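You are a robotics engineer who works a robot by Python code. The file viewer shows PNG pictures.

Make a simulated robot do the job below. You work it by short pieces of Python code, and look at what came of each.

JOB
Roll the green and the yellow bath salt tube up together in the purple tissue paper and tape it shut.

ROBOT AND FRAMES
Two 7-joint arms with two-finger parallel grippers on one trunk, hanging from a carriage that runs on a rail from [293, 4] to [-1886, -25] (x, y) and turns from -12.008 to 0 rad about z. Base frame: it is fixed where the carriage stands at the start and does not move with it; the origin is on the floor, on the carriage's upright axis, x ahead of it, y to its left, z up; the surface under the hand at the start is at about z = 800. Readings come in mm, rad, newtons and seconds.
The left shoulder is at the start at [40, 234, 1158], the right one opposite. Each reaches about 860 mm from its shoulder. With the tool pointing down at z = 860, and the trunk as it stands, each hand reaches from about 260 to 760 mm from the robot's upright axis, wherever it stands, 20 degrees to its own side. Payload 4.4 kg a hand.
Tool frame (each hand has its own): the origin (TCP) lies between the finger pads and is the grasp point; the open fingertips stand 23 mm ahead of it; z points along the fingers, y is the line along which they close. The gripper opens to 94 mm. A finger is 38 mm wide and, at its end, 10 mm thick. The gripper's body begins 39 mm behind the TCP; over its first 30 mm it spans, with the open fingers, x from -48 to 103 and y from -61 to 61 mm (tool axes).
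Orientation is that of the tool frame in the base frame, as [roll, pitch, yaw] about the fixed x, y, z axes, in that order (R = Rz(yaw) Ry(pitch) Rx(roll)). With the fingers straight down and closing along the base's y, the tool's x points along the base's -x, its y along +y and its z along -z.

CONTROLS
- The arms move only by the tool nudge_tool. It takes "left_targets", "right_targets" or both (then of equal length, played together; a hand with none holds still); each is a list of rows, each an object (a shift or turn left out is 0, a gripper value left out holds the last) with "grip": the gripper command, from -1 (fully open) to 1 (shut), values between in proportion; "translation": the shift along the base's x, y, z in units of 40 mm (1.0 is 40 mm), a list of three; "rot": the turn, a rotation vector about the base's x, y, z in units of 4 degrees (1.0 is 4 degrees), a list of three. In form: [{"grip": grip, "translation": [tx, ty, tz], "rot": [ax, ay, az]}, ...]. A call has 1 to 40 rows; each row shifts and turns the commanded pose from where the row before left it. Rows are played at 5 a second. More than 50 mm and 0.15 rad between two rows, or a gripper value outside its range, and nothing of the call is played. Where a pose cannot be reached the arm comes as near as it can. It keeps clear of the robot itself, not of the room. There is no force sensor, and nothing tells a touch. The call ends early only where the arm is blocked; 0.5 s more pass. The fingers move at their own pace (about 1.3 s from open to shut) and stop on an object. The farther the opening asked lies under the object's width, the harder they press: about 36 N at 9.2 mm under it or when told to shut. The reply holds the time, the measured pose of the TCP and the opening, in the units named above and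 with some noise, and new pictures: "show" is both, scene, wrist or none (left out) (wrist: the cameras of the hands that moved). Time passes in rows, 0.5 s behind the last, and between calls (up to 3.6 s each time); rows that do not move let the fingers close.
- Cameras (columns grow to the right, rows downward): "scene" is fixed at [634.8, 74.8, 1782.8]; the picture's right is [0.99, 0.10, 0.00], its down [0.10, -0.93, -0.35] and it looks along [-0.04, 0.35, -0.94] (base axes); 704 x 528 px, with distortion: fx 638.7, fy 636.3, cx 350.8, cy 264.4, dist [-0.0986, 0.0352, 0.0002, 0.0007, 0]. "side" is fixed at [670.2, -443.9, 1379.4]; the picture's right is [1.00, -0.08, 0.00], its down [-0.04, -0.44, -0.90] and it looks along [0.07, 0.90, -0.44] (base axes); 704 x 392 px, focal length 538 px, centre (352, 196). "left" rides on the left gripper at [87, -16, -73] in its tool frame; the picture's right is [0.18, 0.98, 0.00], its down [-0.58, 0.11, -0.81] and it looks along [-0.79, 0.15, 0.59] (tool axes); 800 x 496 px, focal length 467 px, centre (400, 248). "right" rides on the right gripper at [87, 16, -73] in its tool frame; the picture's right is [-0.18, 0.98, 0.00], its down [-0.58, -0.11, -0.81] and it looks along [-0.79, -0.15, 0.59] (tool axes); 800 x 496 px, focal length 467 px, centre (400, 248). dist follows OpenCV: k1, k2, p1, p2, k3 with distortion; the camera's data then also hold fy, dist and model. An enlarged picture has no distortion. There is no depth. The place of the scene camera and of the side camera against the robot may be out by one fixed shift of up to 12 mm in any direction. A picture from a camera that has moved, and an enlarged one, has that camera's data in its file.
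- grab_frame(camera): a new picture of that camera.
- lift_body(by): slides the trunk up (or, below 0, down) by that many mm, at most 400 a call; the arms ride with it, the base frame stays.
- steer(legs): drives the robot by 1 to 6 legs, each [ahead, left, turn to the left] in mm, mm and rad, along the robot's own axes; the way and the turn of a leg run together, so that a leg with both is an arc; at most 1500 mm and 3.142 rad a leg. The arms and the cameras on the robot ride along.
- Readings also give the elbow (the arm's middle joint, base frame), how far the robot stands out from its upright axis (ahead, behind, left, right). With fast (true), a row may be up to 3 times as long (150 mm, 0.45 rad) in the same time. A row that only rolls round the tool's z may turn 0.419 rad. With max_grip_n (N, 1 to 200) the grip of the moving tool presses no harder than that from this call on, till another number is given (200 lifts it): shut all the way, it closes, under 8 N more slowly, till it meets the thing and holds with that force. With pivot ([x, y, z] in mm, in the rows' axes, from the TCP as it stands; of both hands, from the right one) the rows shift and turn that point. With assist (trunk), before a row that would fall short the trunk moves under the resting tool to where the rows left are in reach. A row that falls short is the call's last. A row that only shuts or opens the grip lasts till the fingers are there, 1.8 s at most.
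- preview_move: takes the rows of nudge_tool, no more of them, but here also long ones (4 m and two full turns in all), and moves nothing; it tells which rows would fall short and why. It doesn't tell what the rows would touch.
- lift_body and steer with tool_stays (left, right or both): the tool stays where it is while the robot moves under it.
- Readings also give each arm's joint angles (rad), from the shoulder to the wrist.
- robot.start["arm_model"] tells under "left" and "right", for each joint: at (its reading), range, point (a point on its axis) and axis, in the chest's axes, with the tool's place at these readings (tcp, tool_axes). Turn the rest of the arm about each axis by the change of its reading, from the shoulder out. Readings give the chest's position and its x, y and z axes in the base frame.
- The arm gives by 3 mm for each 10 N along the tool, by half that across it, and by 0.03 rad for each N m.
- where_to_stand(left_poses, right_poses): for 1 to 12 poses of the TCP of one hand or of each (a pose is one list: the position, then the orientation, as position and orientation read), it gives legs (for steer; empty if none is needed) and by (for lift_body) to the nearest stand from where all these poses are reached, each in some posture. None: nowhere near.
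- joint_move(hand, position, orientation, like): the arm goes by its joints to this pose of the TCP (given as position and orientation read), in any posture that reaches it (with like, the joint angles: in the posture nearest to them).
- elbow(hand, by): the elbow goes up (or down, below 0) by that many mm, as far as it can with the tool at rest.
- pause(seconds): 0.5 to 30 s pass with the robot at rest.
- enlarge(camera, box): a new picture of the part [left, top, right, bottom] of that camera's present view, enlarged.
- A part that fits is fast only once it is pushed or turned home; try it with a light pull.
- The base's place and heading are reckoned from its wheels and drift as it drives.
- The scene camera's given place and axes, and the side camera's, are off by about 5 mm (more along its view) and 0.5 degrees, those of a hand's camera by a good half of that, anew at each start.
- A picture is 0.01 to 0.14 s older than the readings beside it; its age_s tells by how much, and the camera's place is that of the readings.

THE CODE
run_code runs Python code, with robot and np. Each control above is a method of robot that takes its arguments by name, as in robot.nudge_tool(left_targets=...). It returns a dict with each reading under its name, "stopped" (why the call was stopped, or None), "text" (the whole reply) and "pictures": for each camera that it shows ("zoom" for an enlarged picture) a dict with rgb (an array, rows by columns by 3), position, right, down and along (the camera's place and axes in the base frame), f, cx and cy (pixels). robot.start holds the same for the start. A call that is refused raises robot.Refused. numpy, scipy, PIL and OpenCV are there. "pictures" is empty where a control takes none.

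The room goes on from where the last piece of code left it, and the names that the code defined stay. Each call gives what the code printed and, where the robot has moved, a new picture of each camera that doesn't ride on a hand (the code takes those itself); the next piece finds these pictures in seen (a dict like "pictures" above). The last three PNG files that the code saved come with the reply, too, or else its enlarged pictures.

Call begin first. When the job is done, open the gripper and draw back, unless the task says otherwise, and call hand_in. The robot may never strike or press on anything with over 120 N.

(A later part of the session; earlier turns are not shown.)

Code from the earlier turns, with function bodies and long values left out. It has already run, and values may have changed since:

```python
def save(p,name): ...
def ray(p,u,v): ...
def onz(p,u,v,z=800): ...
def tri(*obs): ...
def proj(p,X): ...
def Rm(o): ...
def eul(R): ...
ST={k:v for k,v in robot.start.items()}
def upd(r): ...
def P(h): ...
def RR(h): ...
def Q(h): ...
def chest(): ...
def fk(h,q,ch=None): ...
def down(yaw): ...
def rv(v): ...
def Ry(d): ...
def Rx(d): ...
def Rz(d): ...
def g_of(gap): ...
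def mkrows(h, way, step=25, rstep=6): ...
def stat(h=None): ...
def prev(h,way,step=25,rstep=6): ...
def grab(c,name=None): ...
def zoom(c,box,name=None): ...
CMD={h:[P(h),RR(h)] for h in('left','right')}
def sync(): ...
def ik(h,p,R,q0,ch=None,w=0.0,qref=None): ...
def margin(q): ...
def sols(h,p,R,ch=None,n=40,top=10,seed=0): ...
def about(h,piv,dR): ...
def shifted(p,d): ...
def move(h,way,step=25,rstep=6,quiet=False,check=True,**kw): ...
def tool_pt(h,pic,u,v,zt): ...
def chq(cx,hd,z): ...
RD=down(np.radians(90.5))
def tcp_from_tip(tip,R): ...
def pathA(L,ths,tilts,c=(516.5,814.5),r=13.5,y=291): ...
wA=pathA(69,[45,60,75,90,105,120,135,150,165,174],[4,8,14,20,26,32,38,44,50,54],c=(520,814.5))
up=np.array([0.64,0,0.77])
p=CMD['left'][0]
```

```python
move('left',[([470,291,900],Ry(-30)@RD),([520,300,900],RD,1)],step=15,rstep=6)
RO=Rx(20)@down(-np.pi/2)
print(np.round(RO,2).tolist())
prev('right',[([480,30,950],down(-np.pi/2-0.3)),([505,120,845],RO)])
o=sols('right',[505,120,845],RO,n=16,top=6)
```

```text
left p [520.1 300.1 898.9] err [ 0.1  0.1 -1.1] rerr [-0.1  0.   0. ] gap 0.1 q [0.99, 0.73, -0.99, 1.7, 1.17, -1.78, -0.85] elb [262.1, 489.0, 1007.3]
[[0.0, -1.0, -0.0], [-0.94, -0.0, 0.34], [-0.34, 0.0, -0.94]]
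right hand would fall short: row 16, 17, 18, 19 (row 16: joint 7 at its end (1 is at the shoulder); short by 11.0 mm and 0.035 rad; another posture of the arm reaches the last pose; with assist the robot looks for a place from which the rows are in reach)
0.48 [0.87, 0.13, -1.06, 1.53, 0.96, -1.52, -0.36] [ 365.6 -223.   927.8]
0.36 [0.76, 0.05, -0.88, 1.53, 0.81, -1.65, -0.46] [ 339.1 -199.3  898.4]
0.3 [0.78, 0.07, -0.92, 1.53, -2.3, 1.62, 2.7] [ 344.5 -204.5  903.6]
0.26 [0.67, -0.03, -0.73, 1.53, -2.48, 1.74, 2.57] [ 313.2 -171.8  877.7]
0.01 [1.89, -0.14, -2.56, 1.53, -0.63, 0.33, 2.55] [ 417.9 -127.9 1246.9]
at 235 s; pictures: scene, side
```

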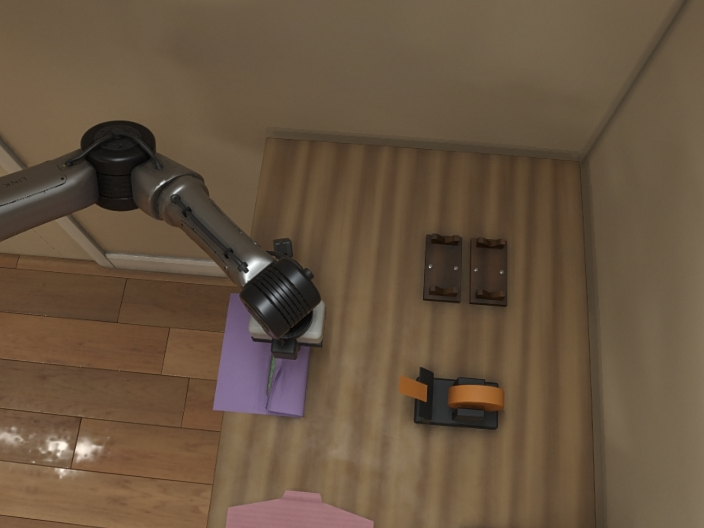

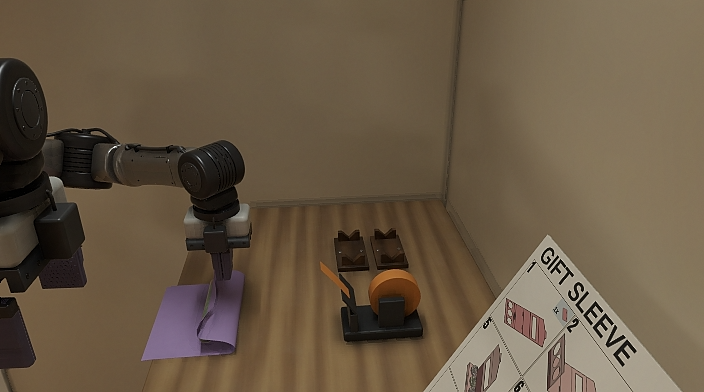

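```python
RDr=down(-np.pi/2)
tests={'obs':([505,120,845],RO),'tapepick':([672,230,950],Ry(-39)@RDr),'tapeput':([450,285,850],Ry(-50)@RDr),'press':([510,285,855],RDr),'B':([385,291,800],Ry(-90)@RDr)}
for ch in (chest(),chq(60,0.35,1130)):
  print('chest',ch[0])
  for n,(p,R) in tests.items():
    s=''
    for seed in ([1.4,0.1,-1.4,1.5,1.2,-1.3,-0.3],[1.4,0.1,-1.4,1.5,-1.9,1.3,2.6]):
        q,e=ik('right',p,R,np.array(seed),ch);s+=' %s e%.0f'%(np.round(q,2).tolist(),e)
    print(n,s)
q0=Q('right');print(q0.round(2).tolist())
q1,e=ik('right',[450,-60,1050],RDr,np.array([1.6,0.5,-1.4,2.0,1.7,-1.7,0.0]));print(np.round(q1,2).tolist(),e)
for s in np.linspace(0,1,9):
    p,R,pts,_=fk('right',q0+s*(q1-q0));print(' ',round(s,2),p,pts[3],pts[5])
```

```text
chest [   5.8    1.2 1156.2]
obs  [1.16, 0.22, -1.46, 1.53, 1.24, -1.23, -0.21] e0 [1.11, 0.22, -1.39, 1.53, -1.94, 1.27, 2.91] e0
tapepick  [1.45, -0.35, -1.64, 0.63, 0.88, -1.18, -0.33] e0 [1.45, -0.35, -1.64, 0.63, -2.26, 1.18, 2.82] e0
tapeput  [1.16, -0.38, -1.77, 1.23, 0.37, -1.61, 0.24] e0 [1.03, -0.37, -1.51, 1.18, -2.85, 1.63, 2.99] e46
press  [1.29, -0.39, -1.57, 0.75, 1.31, -1.41, -0.32] e14 [1.29, -0.39, -1.57, 0.75, -1.83, 1.41, 2.82] e14
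B  [0.52, -0.39, -1.57, 1.05, -1.04, -1.57, 0.11] e10 [1.16, -0.39, -1.9, 1.31, -2.85, 1.67, 2.99] e162
chest [  60.    0. 1130.]
obs  [1.13, 0.55, -1.42, 1.95, 1.14, -1.28, 0.15] e0 [0.65, 0.33, -0.8, 1.96, -2.3, 1.75, 2.99] e0
tapepick  [1.49, 0.13, -1.61, 1.34, 0.82, -1.52, 0.03] e0 [1.28, 0.1, -1.29, 1.34, -2.59, 1.66, 2.99] e0
tapeput  [1.28, -0.17, -1.8, 1.56, 0.54, -1.87, 0.52] e0 [0.99, -0.13, -1.36, 1.54, -2.85, 1.94, 2.99] e69
press  [1.31, -0.03, -1.52, 1.26, 1.3, -1.54, 0.07] e0 [0.96, -0.15, -0.99, 1.26, -2.4, 1.9, 2.99] e0
B  [0.68, -0.27, -1.69, 1.29, -0.83, -2.0, 0.1] e0 [1.18, -0.39, -1.95, 1.3, -2.85, 2.0, 2.99] e165
[1.64, 0.58, -1.33, 2.07, -1.38, 1.79, -1.52]
[1.59, 0.59, -1.42, 2.04, 1.65, -1.71, -0.03] 1.3908299225749365e-06
  0.0 [ 430.2  -59.  1098.8] [ 411.6 -376.4 1185.1] [ 430.8  -58.8 1260.8]
  0.12 [ 370.6    3.9 1119.3] [ 411.5 -377.  1182.7] [ 433.5  -58.8 1254.8]
  0.25 [ 342.7   54.  1179.5] [ 411.4 -377.6 1180.3] [ 436.1  -58.8 1248.8]
  0.38 [ 367.9   86.9 1241.7] [ 411.3 -378.2 1177.9] [ 438.6  -58.8 1242.8]
  0.5 [ 433.7  100.3 1265.2] [ 411.2 -378.8 1175.5] [ 441.   -59.  1236.7]
  0.62 [ 501.6   92.1 1231.7] [ 411.  -379.4 1173.1] [ 443.4  -59.1 1230.6]
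  0.75 [ 531.6   60.6 1157.6] [ 410.8 -380.1 1170.7] [ 445.7  -59.4 1224.4]
  0.88 [ 508.2    7.6 1083.8] [ 410.7 -380.7 1168.3] [ 447.9  -59.7 1218.2]
  1.0 [ 450.  -60. 1050.] [ 410.4 -381.3 1165.9] [ 450.  -60. 1212.]
at 235 s; pictures: none, as the robot has not moved
```

```python
try:
    r=upd(robot.joint_move(hand='right',position=[450,-60,1050],orientation=eul(RDr),like=q1.tolist()));print(r['text'][:900])
except robot.Refused as e: print('refused',e)
sync();stat('right')
```

```text
t: 240.5
left_position: [518.7, 299.3, 898.6]
left_orientation: [3.14, 0.0, 1.58]
left_finger_gap: 0.1
left_joint angles: [0.984, 0.73, -1.002, 1.705, 1.162, -1.763, -0.843]
left_elbow: [258.6, 488.2, 1010.3]
right_position: [449.3, -60.4, 1050.1]
right_orientation: [-3.141, -0.004, -1.569]
right_finger_gap: 93.9
right_joint angles: [1.557, 0.588, -1.398, 2.042, 1.632, -1.724, -0.023]
right_elbow: [410.9, -380.0, 1158.8]
trunk travel left (down, up): [-374.0, 396.0]
robot x, y, heading: [3.9, -1.1, 0.092]
stands out: [593.0, 94.0, 548.0, 486.0]
chest position: [4.7, 0.5, 1161.2]
chest axes: [[0.9957, 0.0926, -0.0003], [-0.0926, 0.9957, 0.0], [0.0003, 0.0, 1.0]]
right p [ 449.3  -60.4 1050.1] err [0. 0. 0.] rerr [0. 0. 0.] gap 93.9 q [1.56, 0.59, -1.4, 2.04, 1.63, -1.72, -0.02] elb [410.9, -380.0, 1158.8]
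at 241 s; pictures: scene, side
```

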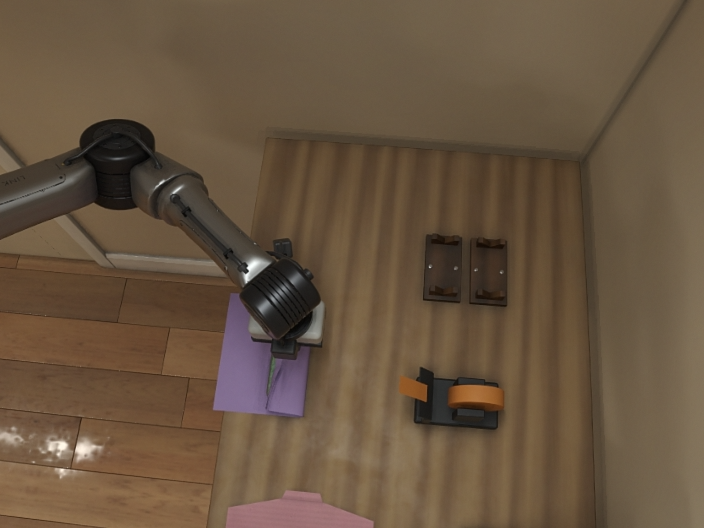

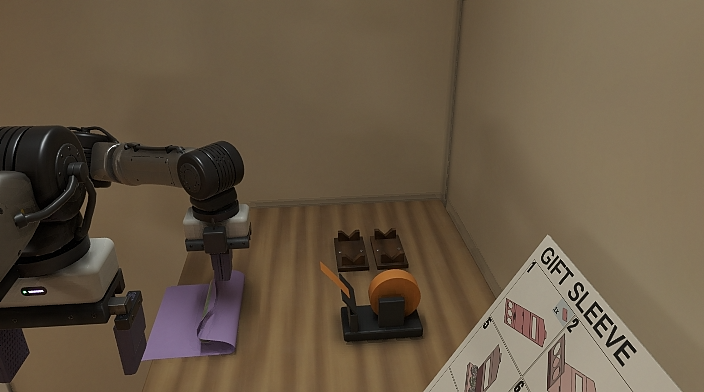

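```python
move('right',[([495,80,930],Rx(10)@RDr)]);print(ST['stands out'])
move('right',[([505,125,845],RO)],step=12)
R1=grab('right','a.png')
zoom('right',[260,80,540,270],'b.png');
```

```text
right p [496.3  80.8 930. ] err [1.3 0.8 0. ] rerr [ 0.3 -0.   0.2] gap 93.9 q [1.34, 0.28, -1.47, 1.67, 1.37, -1.45, -0.11] elb [430.6, -268.7, 1075.1]
[593.0, 94.0, 548.0, 369.0]
right p [505.4 127.4 844.6] err [ 0.4  2.4 -0.4] rerr [0.2 0.4 0. ] gap 93.9 q [1.18, 0.21, -1.5, 1.5, 1.27, -1.19, -0.21] elb [417.0, -244.7, 1018.9]
at 245 s; pictures: scene, side, a.png, b.png
```

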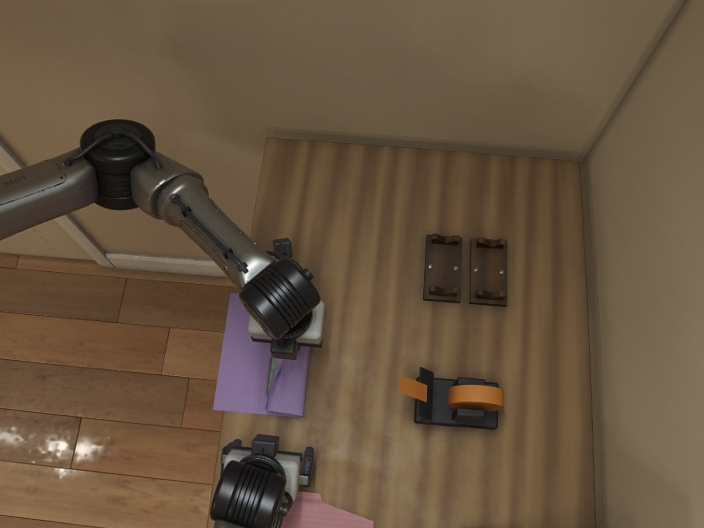

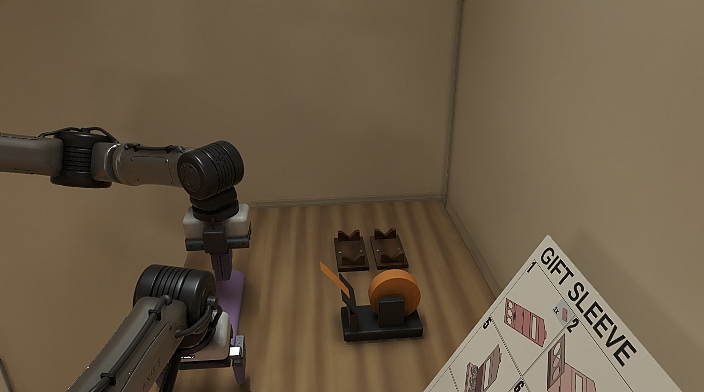

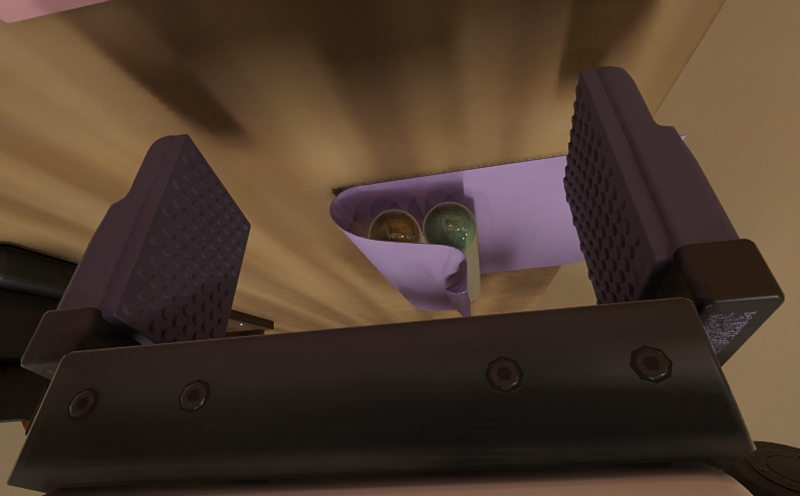

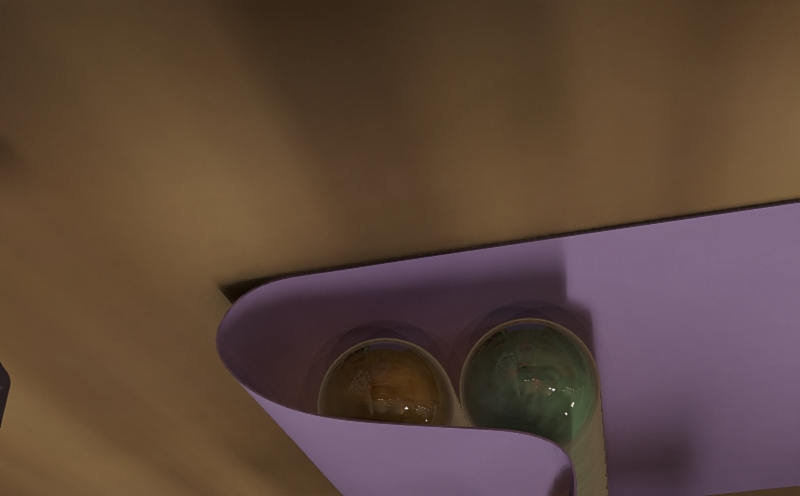

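```python
def ony(p,u,v,y):
    o,dv=ray(p,u,v);return o+dv*(y-o[1])/dv[1]
def flip(p):
    q=dict(p);q['rgb']=np.ascontiguousarray(p['rgb'][::-1,::-1]);H,W=p['rgb'].shape[:2]
    q['right']=-np.array(p['right']);q['down']=-np.array(p['down']);q['cx']=W-1-p['cx'];q['cy']=H-1-p['cy'];return q
def endview(name,box=[280,160,560,334]):
    p=flip(zoom('right',box));save(p,name);return p
print('tubes',onz(R1,395,234,814.5),onz(R1,449,228,814.5))
print('edge',onz(R1,420,176,801),'fold',ony(R1,331,205,197),'top',ony(R1,400,243,197),'hem',ony(R1,461,250,197),ony(R1,447,278,197))
E0=endview('a.png')
move('left',[([519,291,862],RD)],step=8)
E1=endview('b.png')
L1=grab('left','c.png')
```

```text
tubes [523.4 226.1 814.5] [497.9 226.7 814.5]
edge [506.3 195.1 801. ] fold [545.3 197.  807.9] top [516.9 197.  828.2] hem [493.  197.  833.9] [499.5 197.  844.5]
left p [519.6 292.7 862.3] err [0.6 1.7 0.3] rerr [ 0.  -0.1 -0. ] gap 0.1 q [0.94, 0.7, -1.03, 1.67, 1.12, -1.7, -0.85] elb [250.6, 481.9, 992.4]
at 246 s; pictures: scene, side, a.png, b.png, c.png
```

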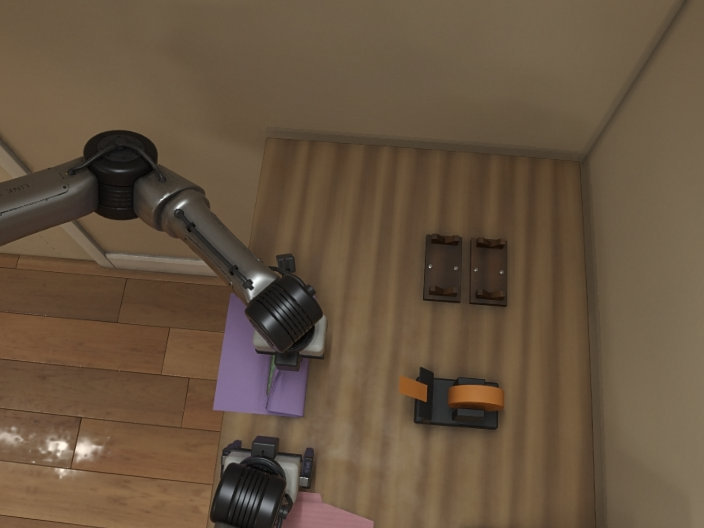

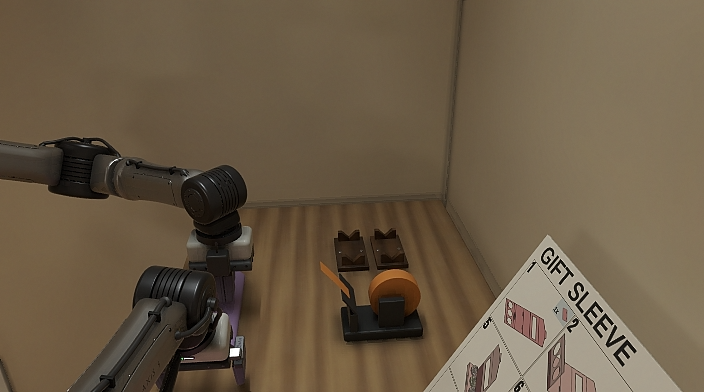

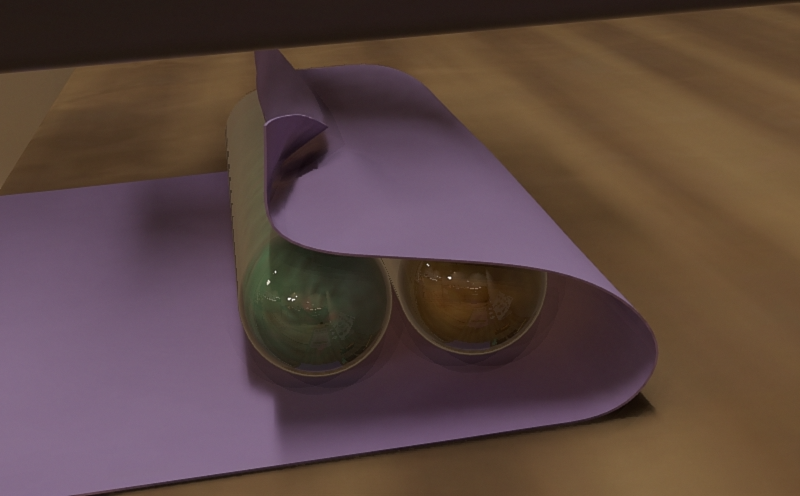

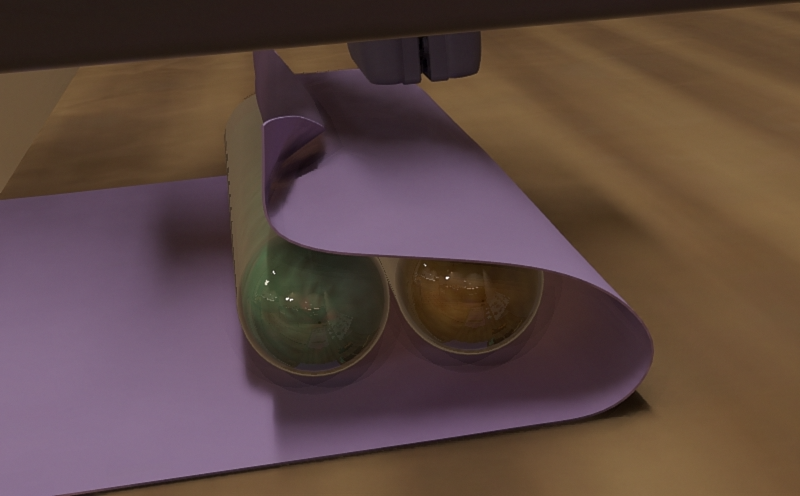

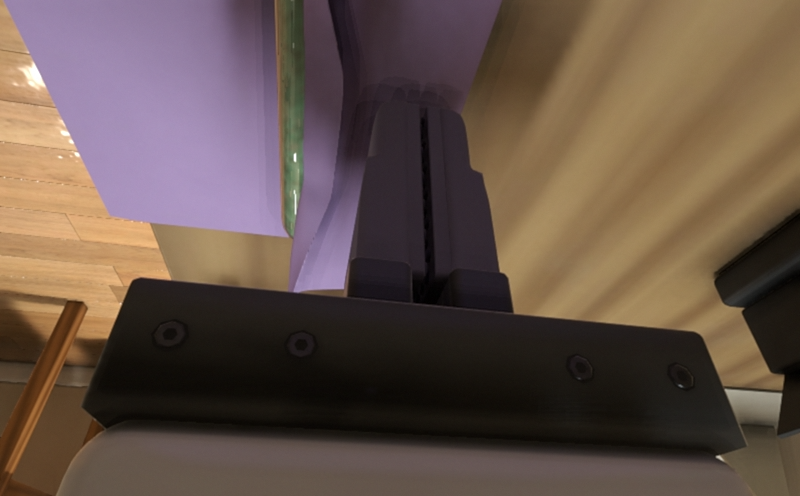

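```python
move('left',[([521,291,855],)],step=3)
move('left',[([503,291,854.5],)],step=2.5)
E0=endview('a.png')
move('left',[([488,291,854],)],step=2.5)
E1=endview('b.png')
L1=grab('left','c.png')
```

```text
left p [523.2 291.9 856.1] err [2.2 0.9 1.1] rerr [ 0.  -0.1  0. ] gap 0.1 q [0.94, 0.7, -1.03, 1.66, 1.11, -1.69, -0.86] elb [254.1, 482.3, 991.7]
left p [502.2 291.6 856.5] err [-0.8  0.6  2. ] rerr [ 0.  -0.1 -0. ] gap 0.1 q [0.91, 0.74, -1.03, 1.73, 1.11, -1.7, -0.82] elb [245.5, 487.2, 989.2]
left p [490.  291.7 853.8] err [ 2.   0.7 -0.2] rerr [ 0.  -0.1 -0. ] gap 0.1 q [0.89, 0.76, -1.02, 1.78, 1.11, -1.7, -0.8] elb [235.7, 497.6, 988.6]
at 251 s; pictures: scene, side, a.png, b.png, c.png
```

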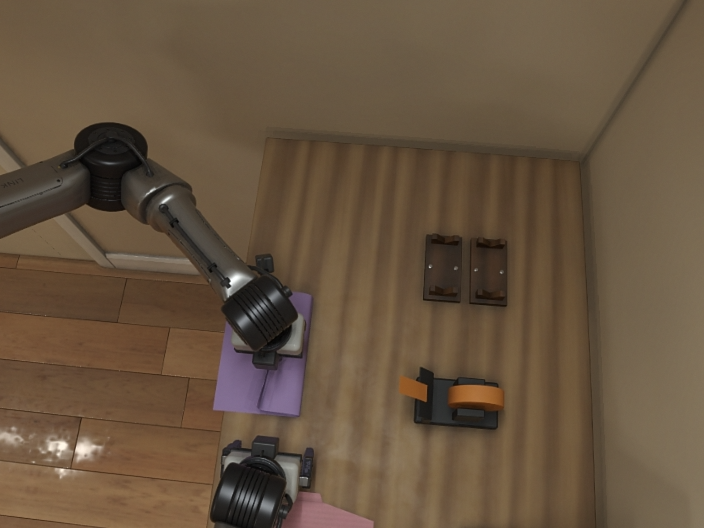

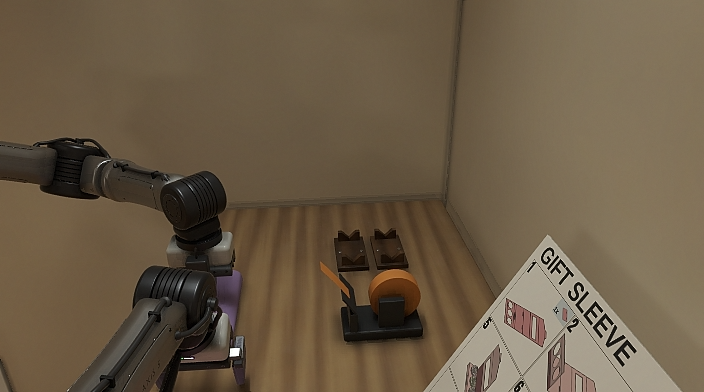

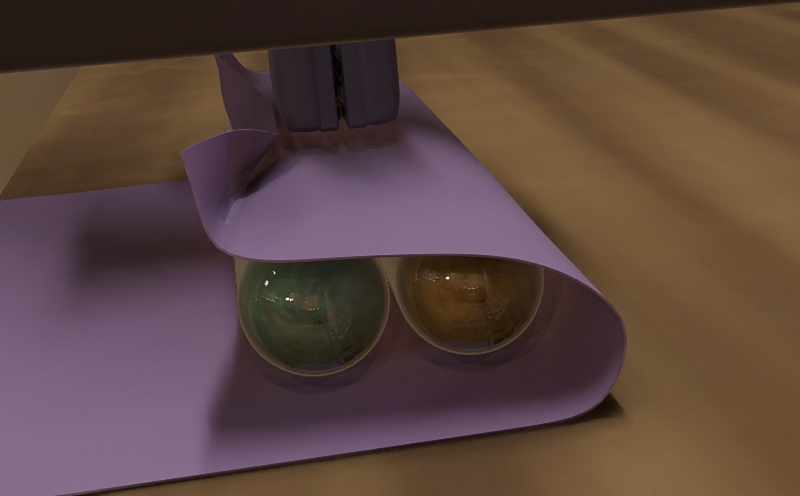

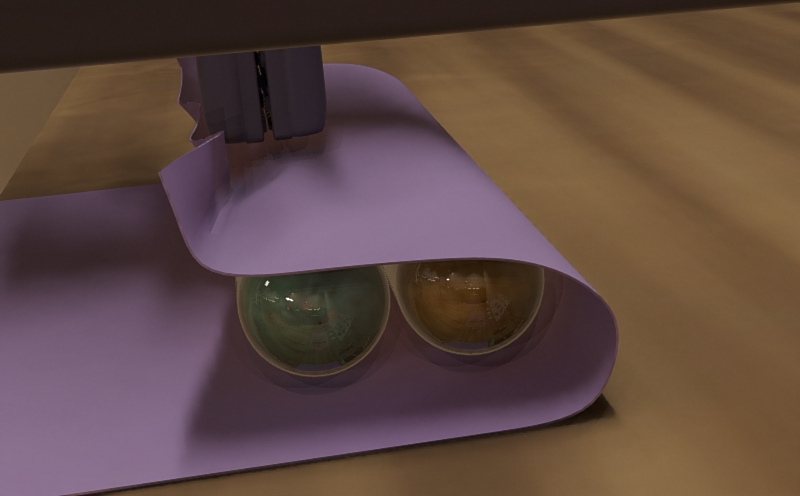

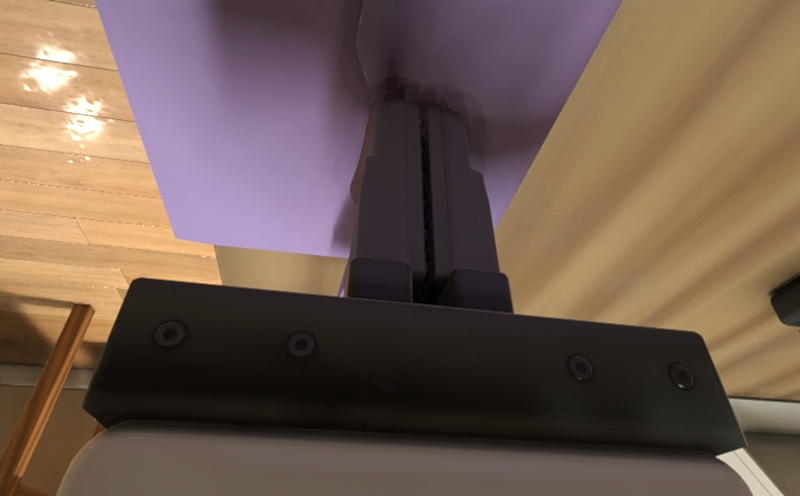

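```python
move('left',[([485,291,853],),([478,291,850.5],)],step=2)
E0=endview('a.png')
move('left',[([472,291,845],),([469.5,291,837.5],),([469.5,291,831],)],step=2)
E1=endview('b.png')
L1=grab('left','c.png')
```

```text
left p [479.6 290.3 851.2] err [ 1.6 -0.7  0.7] rerr [ 0.  -0.1  0. ] gap 0.1 q [0.87, 0.78, -1.02, 1.82, 1.11, -1.69, -0.78] elb [229.7, 500.2, 990.1]
left p [471.2 292.5 832.2] err [1.7 1.5 1.2] rerr [-0.1  0.1  0. ] gap 0.1 q [0.83, 0.78, -1.04, 1.82, 1.09, -1.66, -0.78] elb [220.1, 501.6, 979.7]
at 255 s; pictures: scene, side, a.png, b.png, c.png
```

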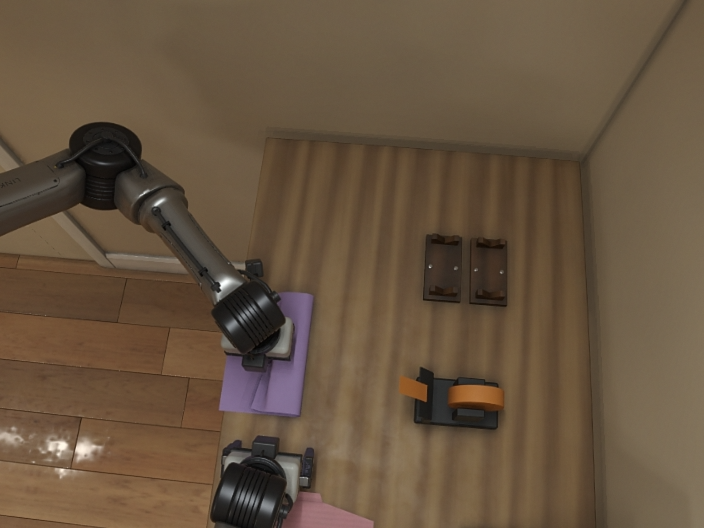

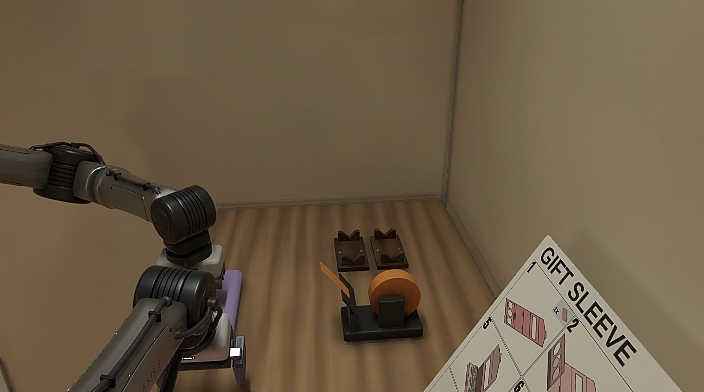

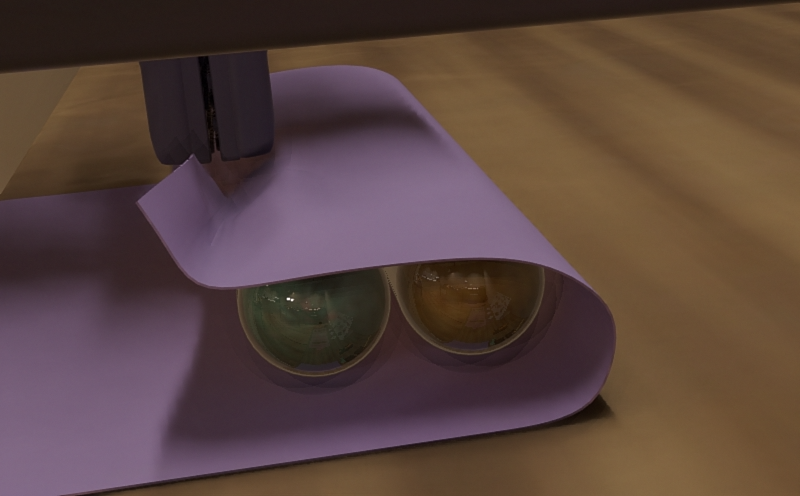

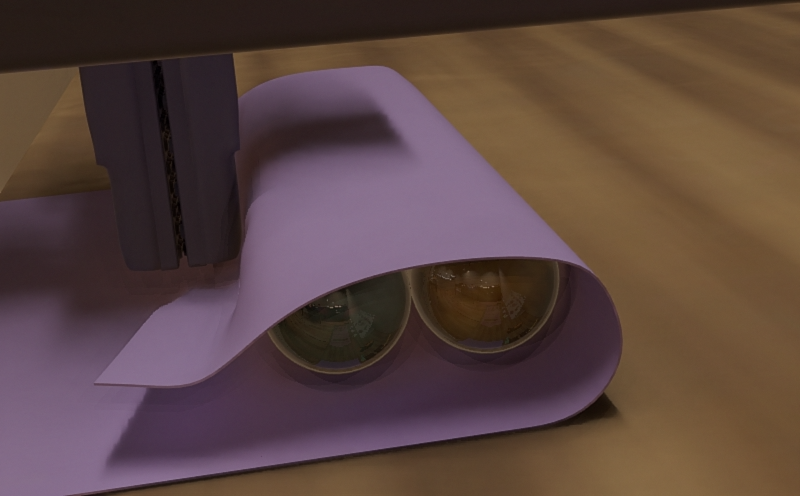

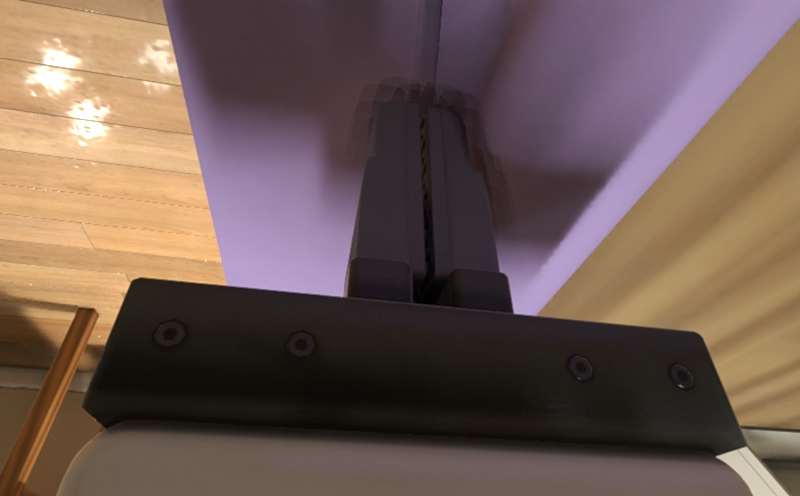

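```python
move('left',[([460,291,836],),([450,291,855],)],step=3);robot.pause(seconds=0.8)
E0=endview('a.png',[280,140,600,338])
move('left',[([450,291,830],)],step=6)
move('left',[([450,291,823.3],)],step=2)
L1=grab('left','b.png')
print(onz(L1,*[230,280],801))
```

```text
left p [452.9 291.7 856. ] err [2.9 0.7 1. ] rerr [-0.1  0.1  0. ] gap 0.1 q [0.84, 0.83, -1.01, 1.92, 1.12, -1.7, -0.73] elb [216.1, 512.1, 989.2]
left p [452.  292.3 830.7] err [2.  1.3 0.7] rerr [-0.1  0.1  0. ] gap 0.1 q [0.81, 0.82, -1.03, 1.89, 1.08, -1.66, -0.74] elb [207.7, 511.8, 980.1]
left p [453.7 290.9 823.8] err [ 3.7 -0.1  0.5] rerr [-0.1  0.1  0. ] gap 0.1 q [0.8, 0.82, -1.04, 1.88, 1.08, -1.65, -0.75] elb [209.1, 512.8, 976.5]
[399.5 214.6 801. ]
at 261 s; pictures: scene, side, a.png, b.png
```

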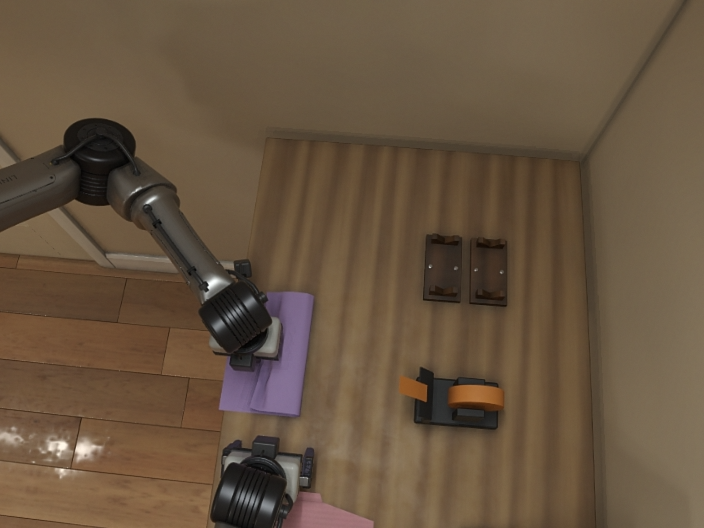

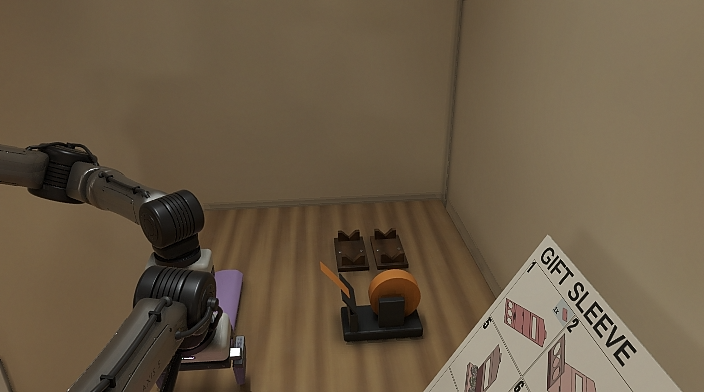

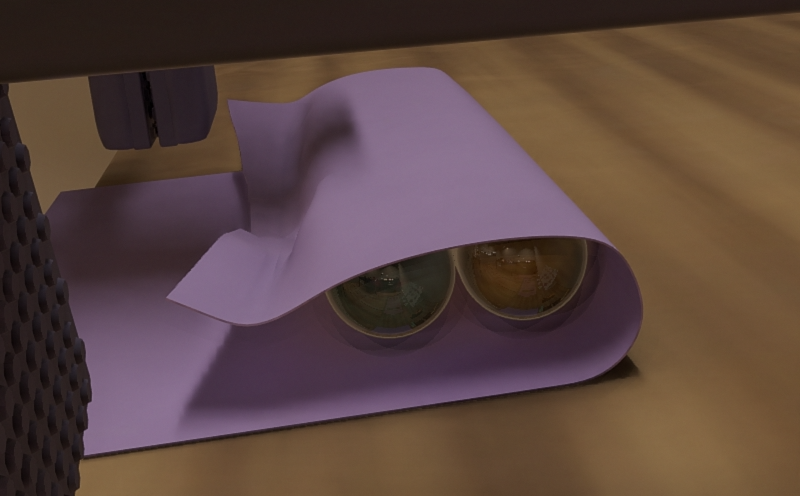

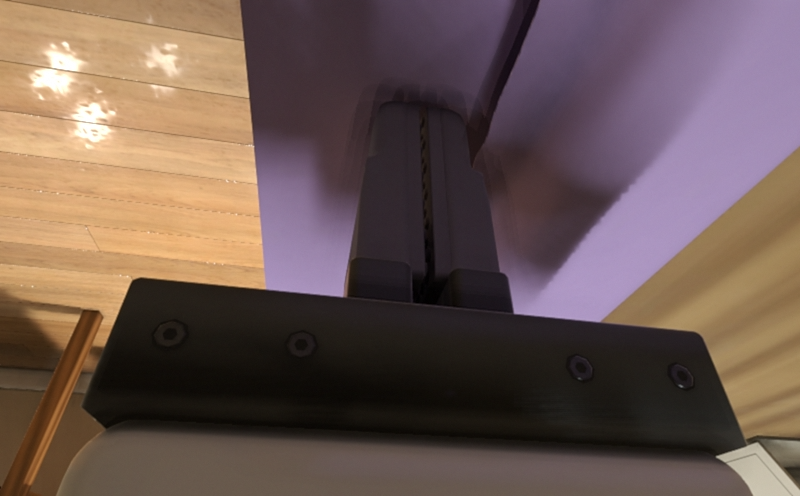

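```python
move('left',[([450,291,822.5],)],step=2)
move('left',[([434,291,822.5],)],step=1.2)
E0=endview('a.png',[280,140,600,338])
move('left',[([436,291,832],),([440,291,870],)],step=4)
R1=grab('right');save(flip(R1),'b.png')
L1=grab('left','c.png')
```

```text
left p [453.8 290.9 823.6] err [ 3.8 -0.1  1.1] rerr [-0.1  0.1 -0. ] gap 0.5 q [0.8, 0.82, -1.04, 1.88, 1.07, -1.65, -0.75] elb [209.1, 512.8, 976.5]
left p [438.9 291.8 824. ] err [4.9 0.8 1.5] rerr [-0.1 -0.1 -0. ] gap 0.4 q [0.78, 0.84, -1.03, 1.93, 1.07, -1.64, -0.73] elb [199.8, 516.9, 976.3]
left p [443.3 290.2 870. ] err [ 3.3 -0.8  0. ] rerr [-0.1  0.1 -0. ] gap 0.4 q [0.85, 0.84, -1.0, 1.97, 1.15, -1.73, -0.7] elb [210.4, 514.2, 994.8]
at 268 s; pictures: scene, side, a.png, b.png, c.png
```

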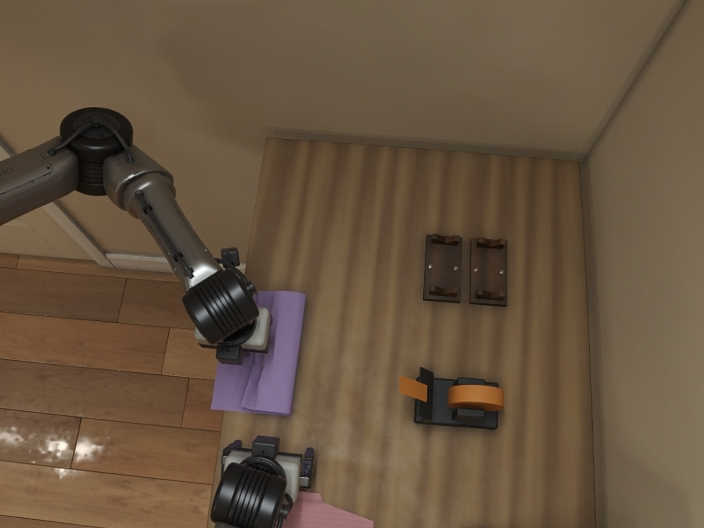

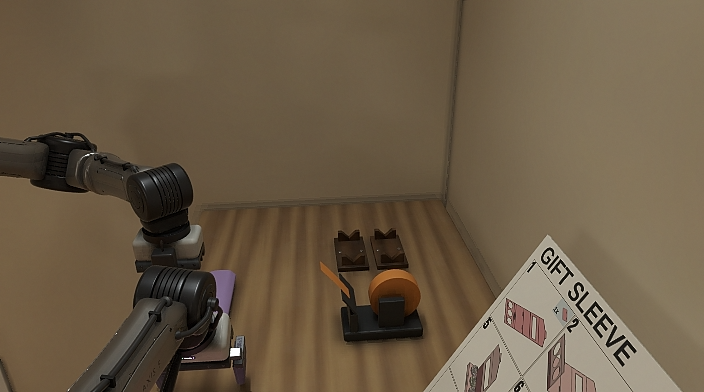

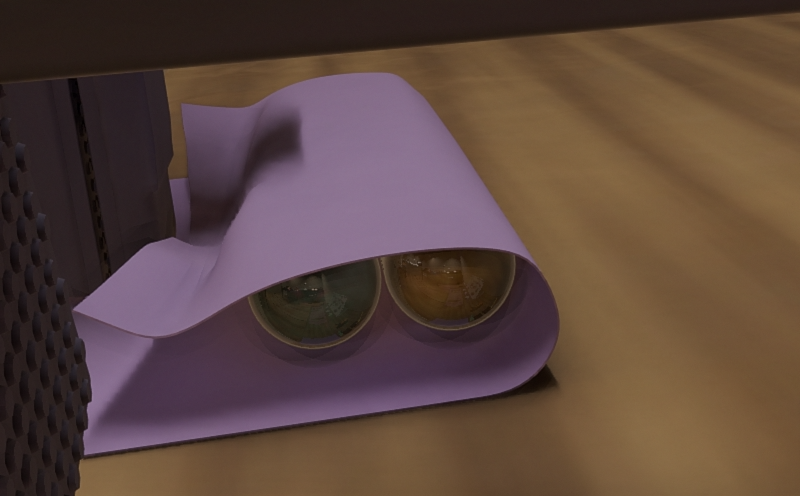

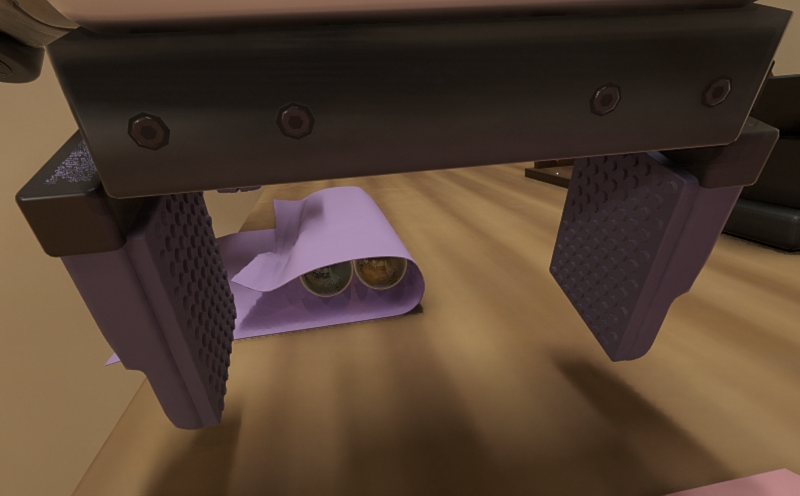

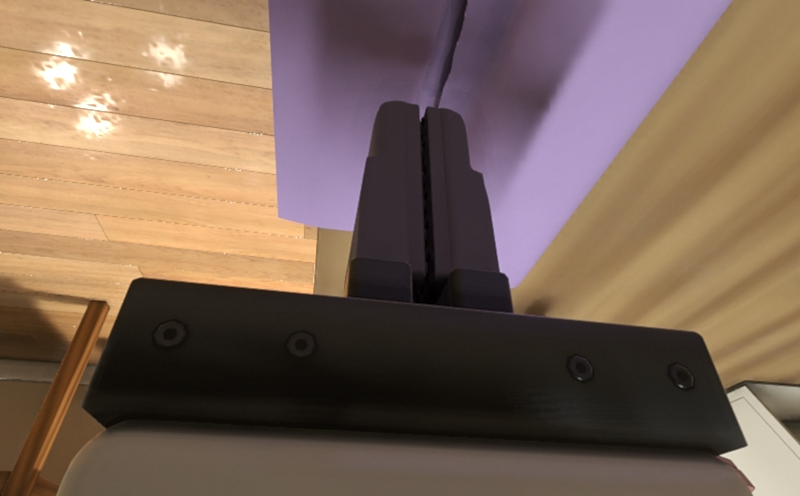

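```python
print('tubes',onz(E0,313,284,814.5),onz(E0,450,266,814.5))
RX=down(np.radians(180.5))
CMD['left'][0]=P('left')
move('left',[([470,291,875],RX)],rstep=8)
move('left',[([470,291,857],)],step=5)
for z in (854,852,850.5):
    move('left',[([470,291,z],)],step=2)
E0=endview('a.png',[280,140,600,338])
L1=grab('left','b.png')
```

```text
tubes [487.3 231.3 814.5] [513.5 232.3 814.5]
left p [468.3 294.  875.5] err [-1.7  3.   0.5] rerr [-0.2 -0.1 -0.1] gap 0.4 q [0.84, 0.78, -0.92, 1.88, 1.11, -1.78, 0.8] elb [222.3, 503.8, 981.0]
left p [468.5 292.1 857.1] err [-1.5  1.1  0.1] rerr [-0.2 -0.  -0.2] gap 0.4 q [0.81, 0.78, -0.94, 1.86, 1.09, -1.75, 0.79] elb [221.0, 499.8, 975.0]
left p [469.4 293.3 854.3] err [-0.6  2.3  0.3] rerr [-0.2 -0.1 -0.2] gap 0.4 q [0.81, 0.78, -0.94, 1.86, 1.08, -1.74, 0.78] elb [218.5, 501.1, 972.7]
left p [468.1 293.6 852.5] err [-1.9  2.6  0.5] rerr [-0.2 -0.1 -0.2] gap 0.4 q [0.81, 0.78, -0.94, 1.86, 1.08, -1.74, 0.78] elb [220.6, 503.0, 974.1]
left p [468.9 293.4 851.9] err [-1.1  2.4  1.4] rerr [-0.2 -0.1 -0.2] gap 0.4 q [0.8, 0.78, -0.94, 1.86, 1.08, -1.74, 0.78] elb [216.4, 500.0, 971.9]
at 274 s; pictures: scene, side, a.png, b.png
```

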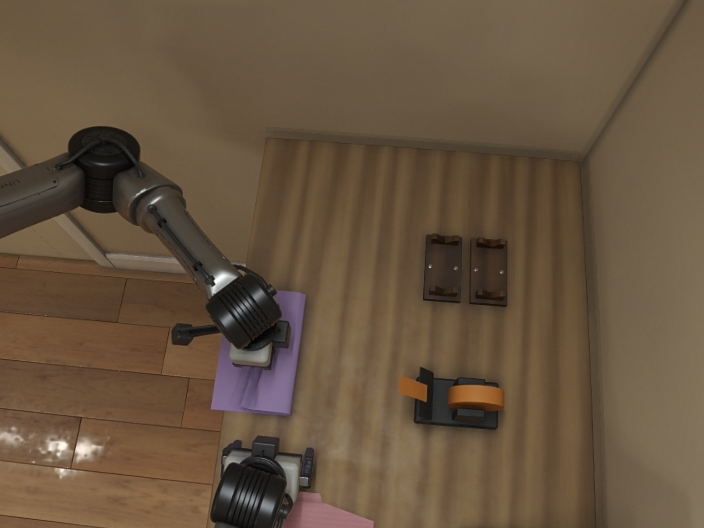

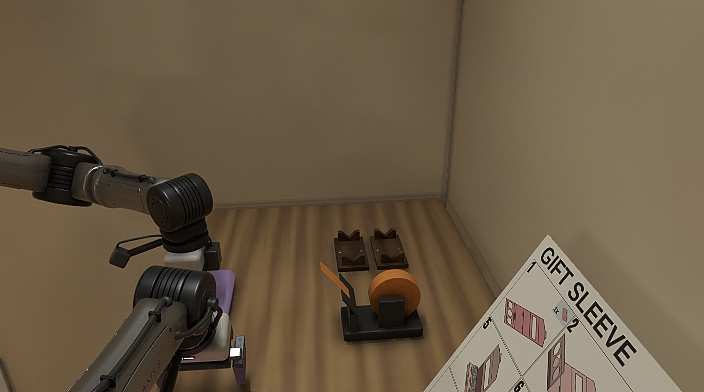

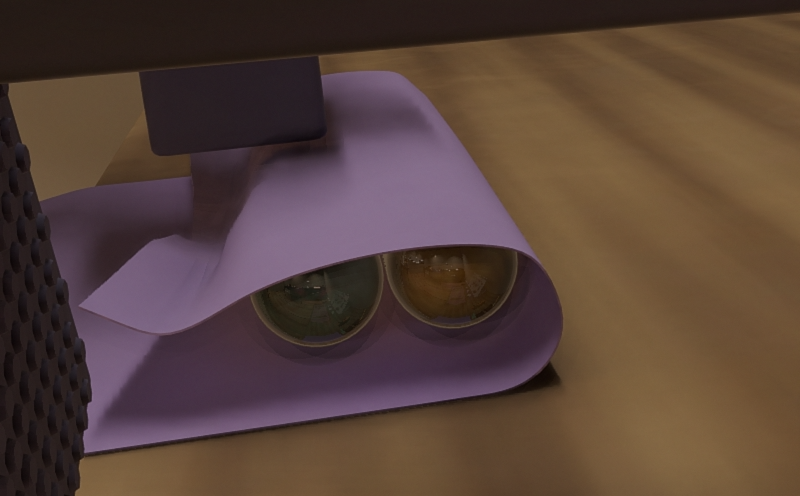

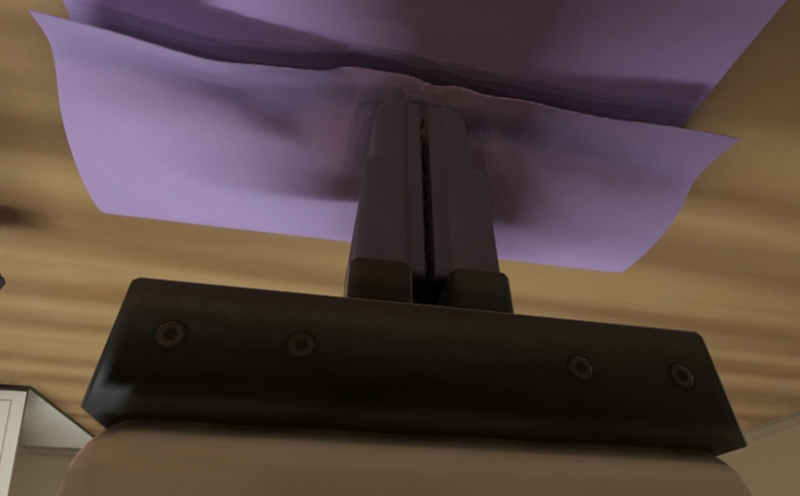

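```python
move('left',[([486,291,850.5],)],step=1.5)
E0=endview('a.png',[280,140,600,338])
move('left',[([504,291,850.5],)],step=1.5)
E1=endview('b.png',[280,140,600,338])
L1=grab('left','c.png')
```

```text
left p [486.7 293.7 850.7] err [0.7 2.7 0.2] rerr [-0.2 -0.  -0.2] gap 0.4 q [0.83, 0.74, -0.95, 1.79, 1.07, -1.74, 0.75] elb [226.5, 490.6, 970.3]
left p [504.8 293.5 850.9] err [0.8 2.5 0.4] rerr [-0.2 -0.1 -0.2] gap 0.4 q [0.86, 0.71, -0.95, 1.72, 1.07, -1.73, 0.71] elb [243.1, 485.7, 970.4]
at 279 s; pictures: scene, side, a.png, b.png, c.png
```

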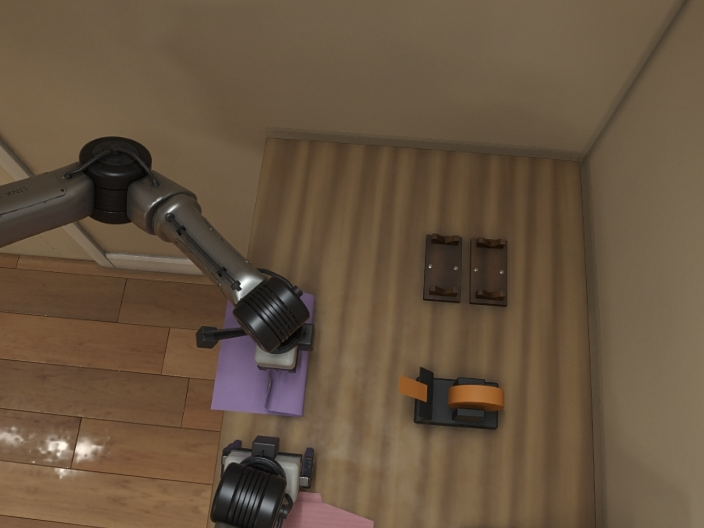

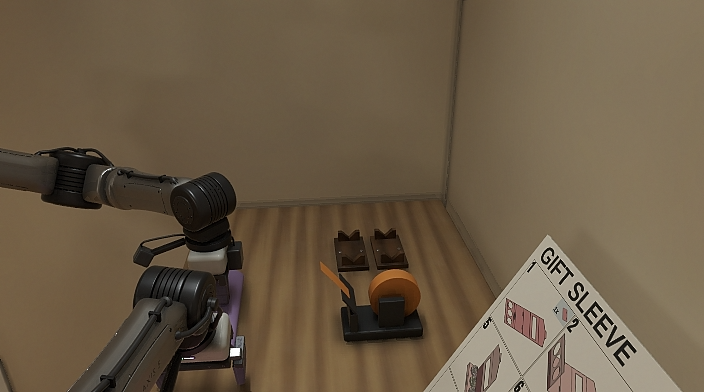

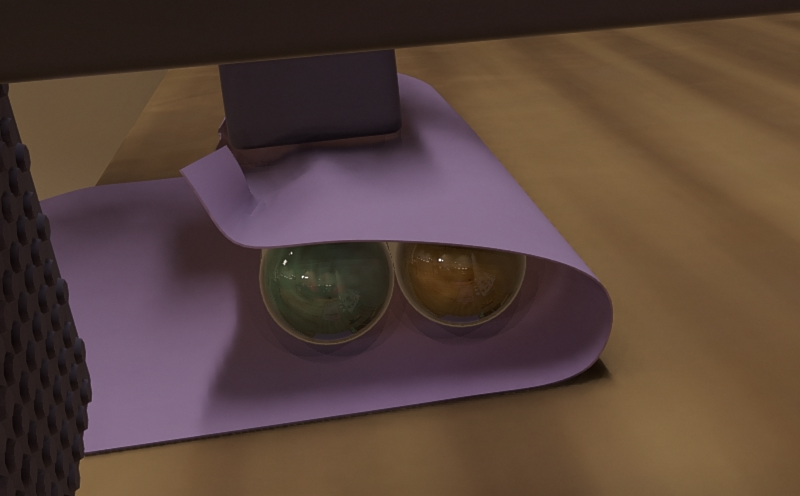

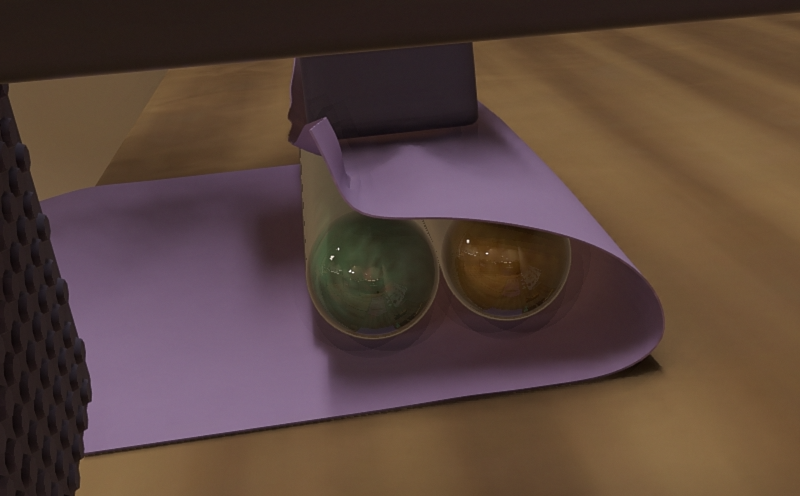

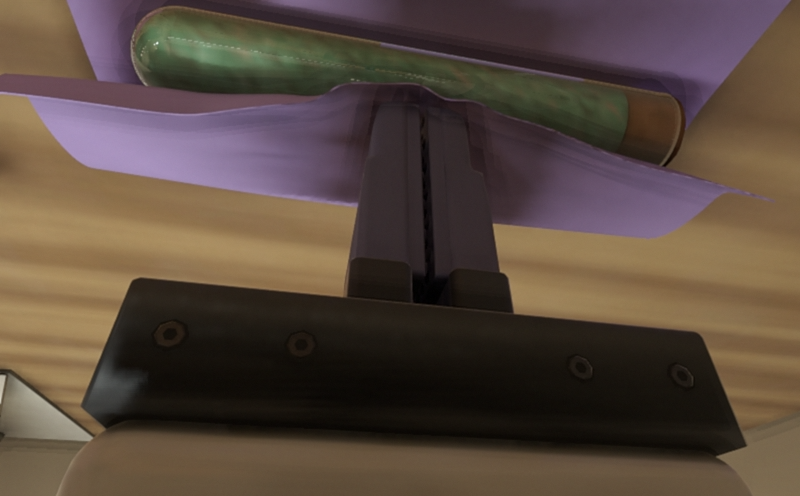

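```python
move('left',[([504,291,858],)],step=2)
move('left',[([504,291,885],)],step=8)
E0=endview('a.png',[280,140,600,338])
R45=Ry(-45)@RD
CMD['left'][0]=P('left')
move('left',[([470,291,895],RD),(tcp_from_tip([460,291,850],R45),R45)],rstep=8)
move('left',[(tcp_from_tip([468,291,814],R45),)],step=6)
E1=endview('b.png',[280,140,600,338])
L1=grab('left','c.png')
```

```text
left p [504.1 294.3 858.4] err [0.1 3.3 0.4] rerr [-0.2 -0.1 -0.2] gap 0.4 q [0.86, 0.72, -0.94, 1.74, 1.08, -1.75, 0.72] elb [242.2, 485.7, 977.1]
left p [504.1 292.2 885.7] err [0.1 1.2 0.7] rerr [-0.2 -0.1 -0.2] gap 0.4 q [0.9, 0.72, -0.92, 1.76, 1.11, -1.8, 0.74] elb [245.6, 485.3, 987.8]
left p [443.  291.2 865.6] err [-0.7  0.2 -0.7] rerr [-0.2  0.  -0.2] gap 0.4 q [0.66, 1.03, -1.11, 2.26, 0.31, -1.19, -0.4] elb [138.2, 556.8, 999.7]
left p [451.5 291.3 830. ] err [-0.2  0.3 -0.3] rerr [-0.2  0.2 -0.1] gap 0.4 q [0.62, 1.0, -1.13, 2.18, 0.25, -1.13, -0.39] elb [137.2, 550.4, 981.9]
at 287 s; pictures: scene, side, a.png, b.png, c.png
```

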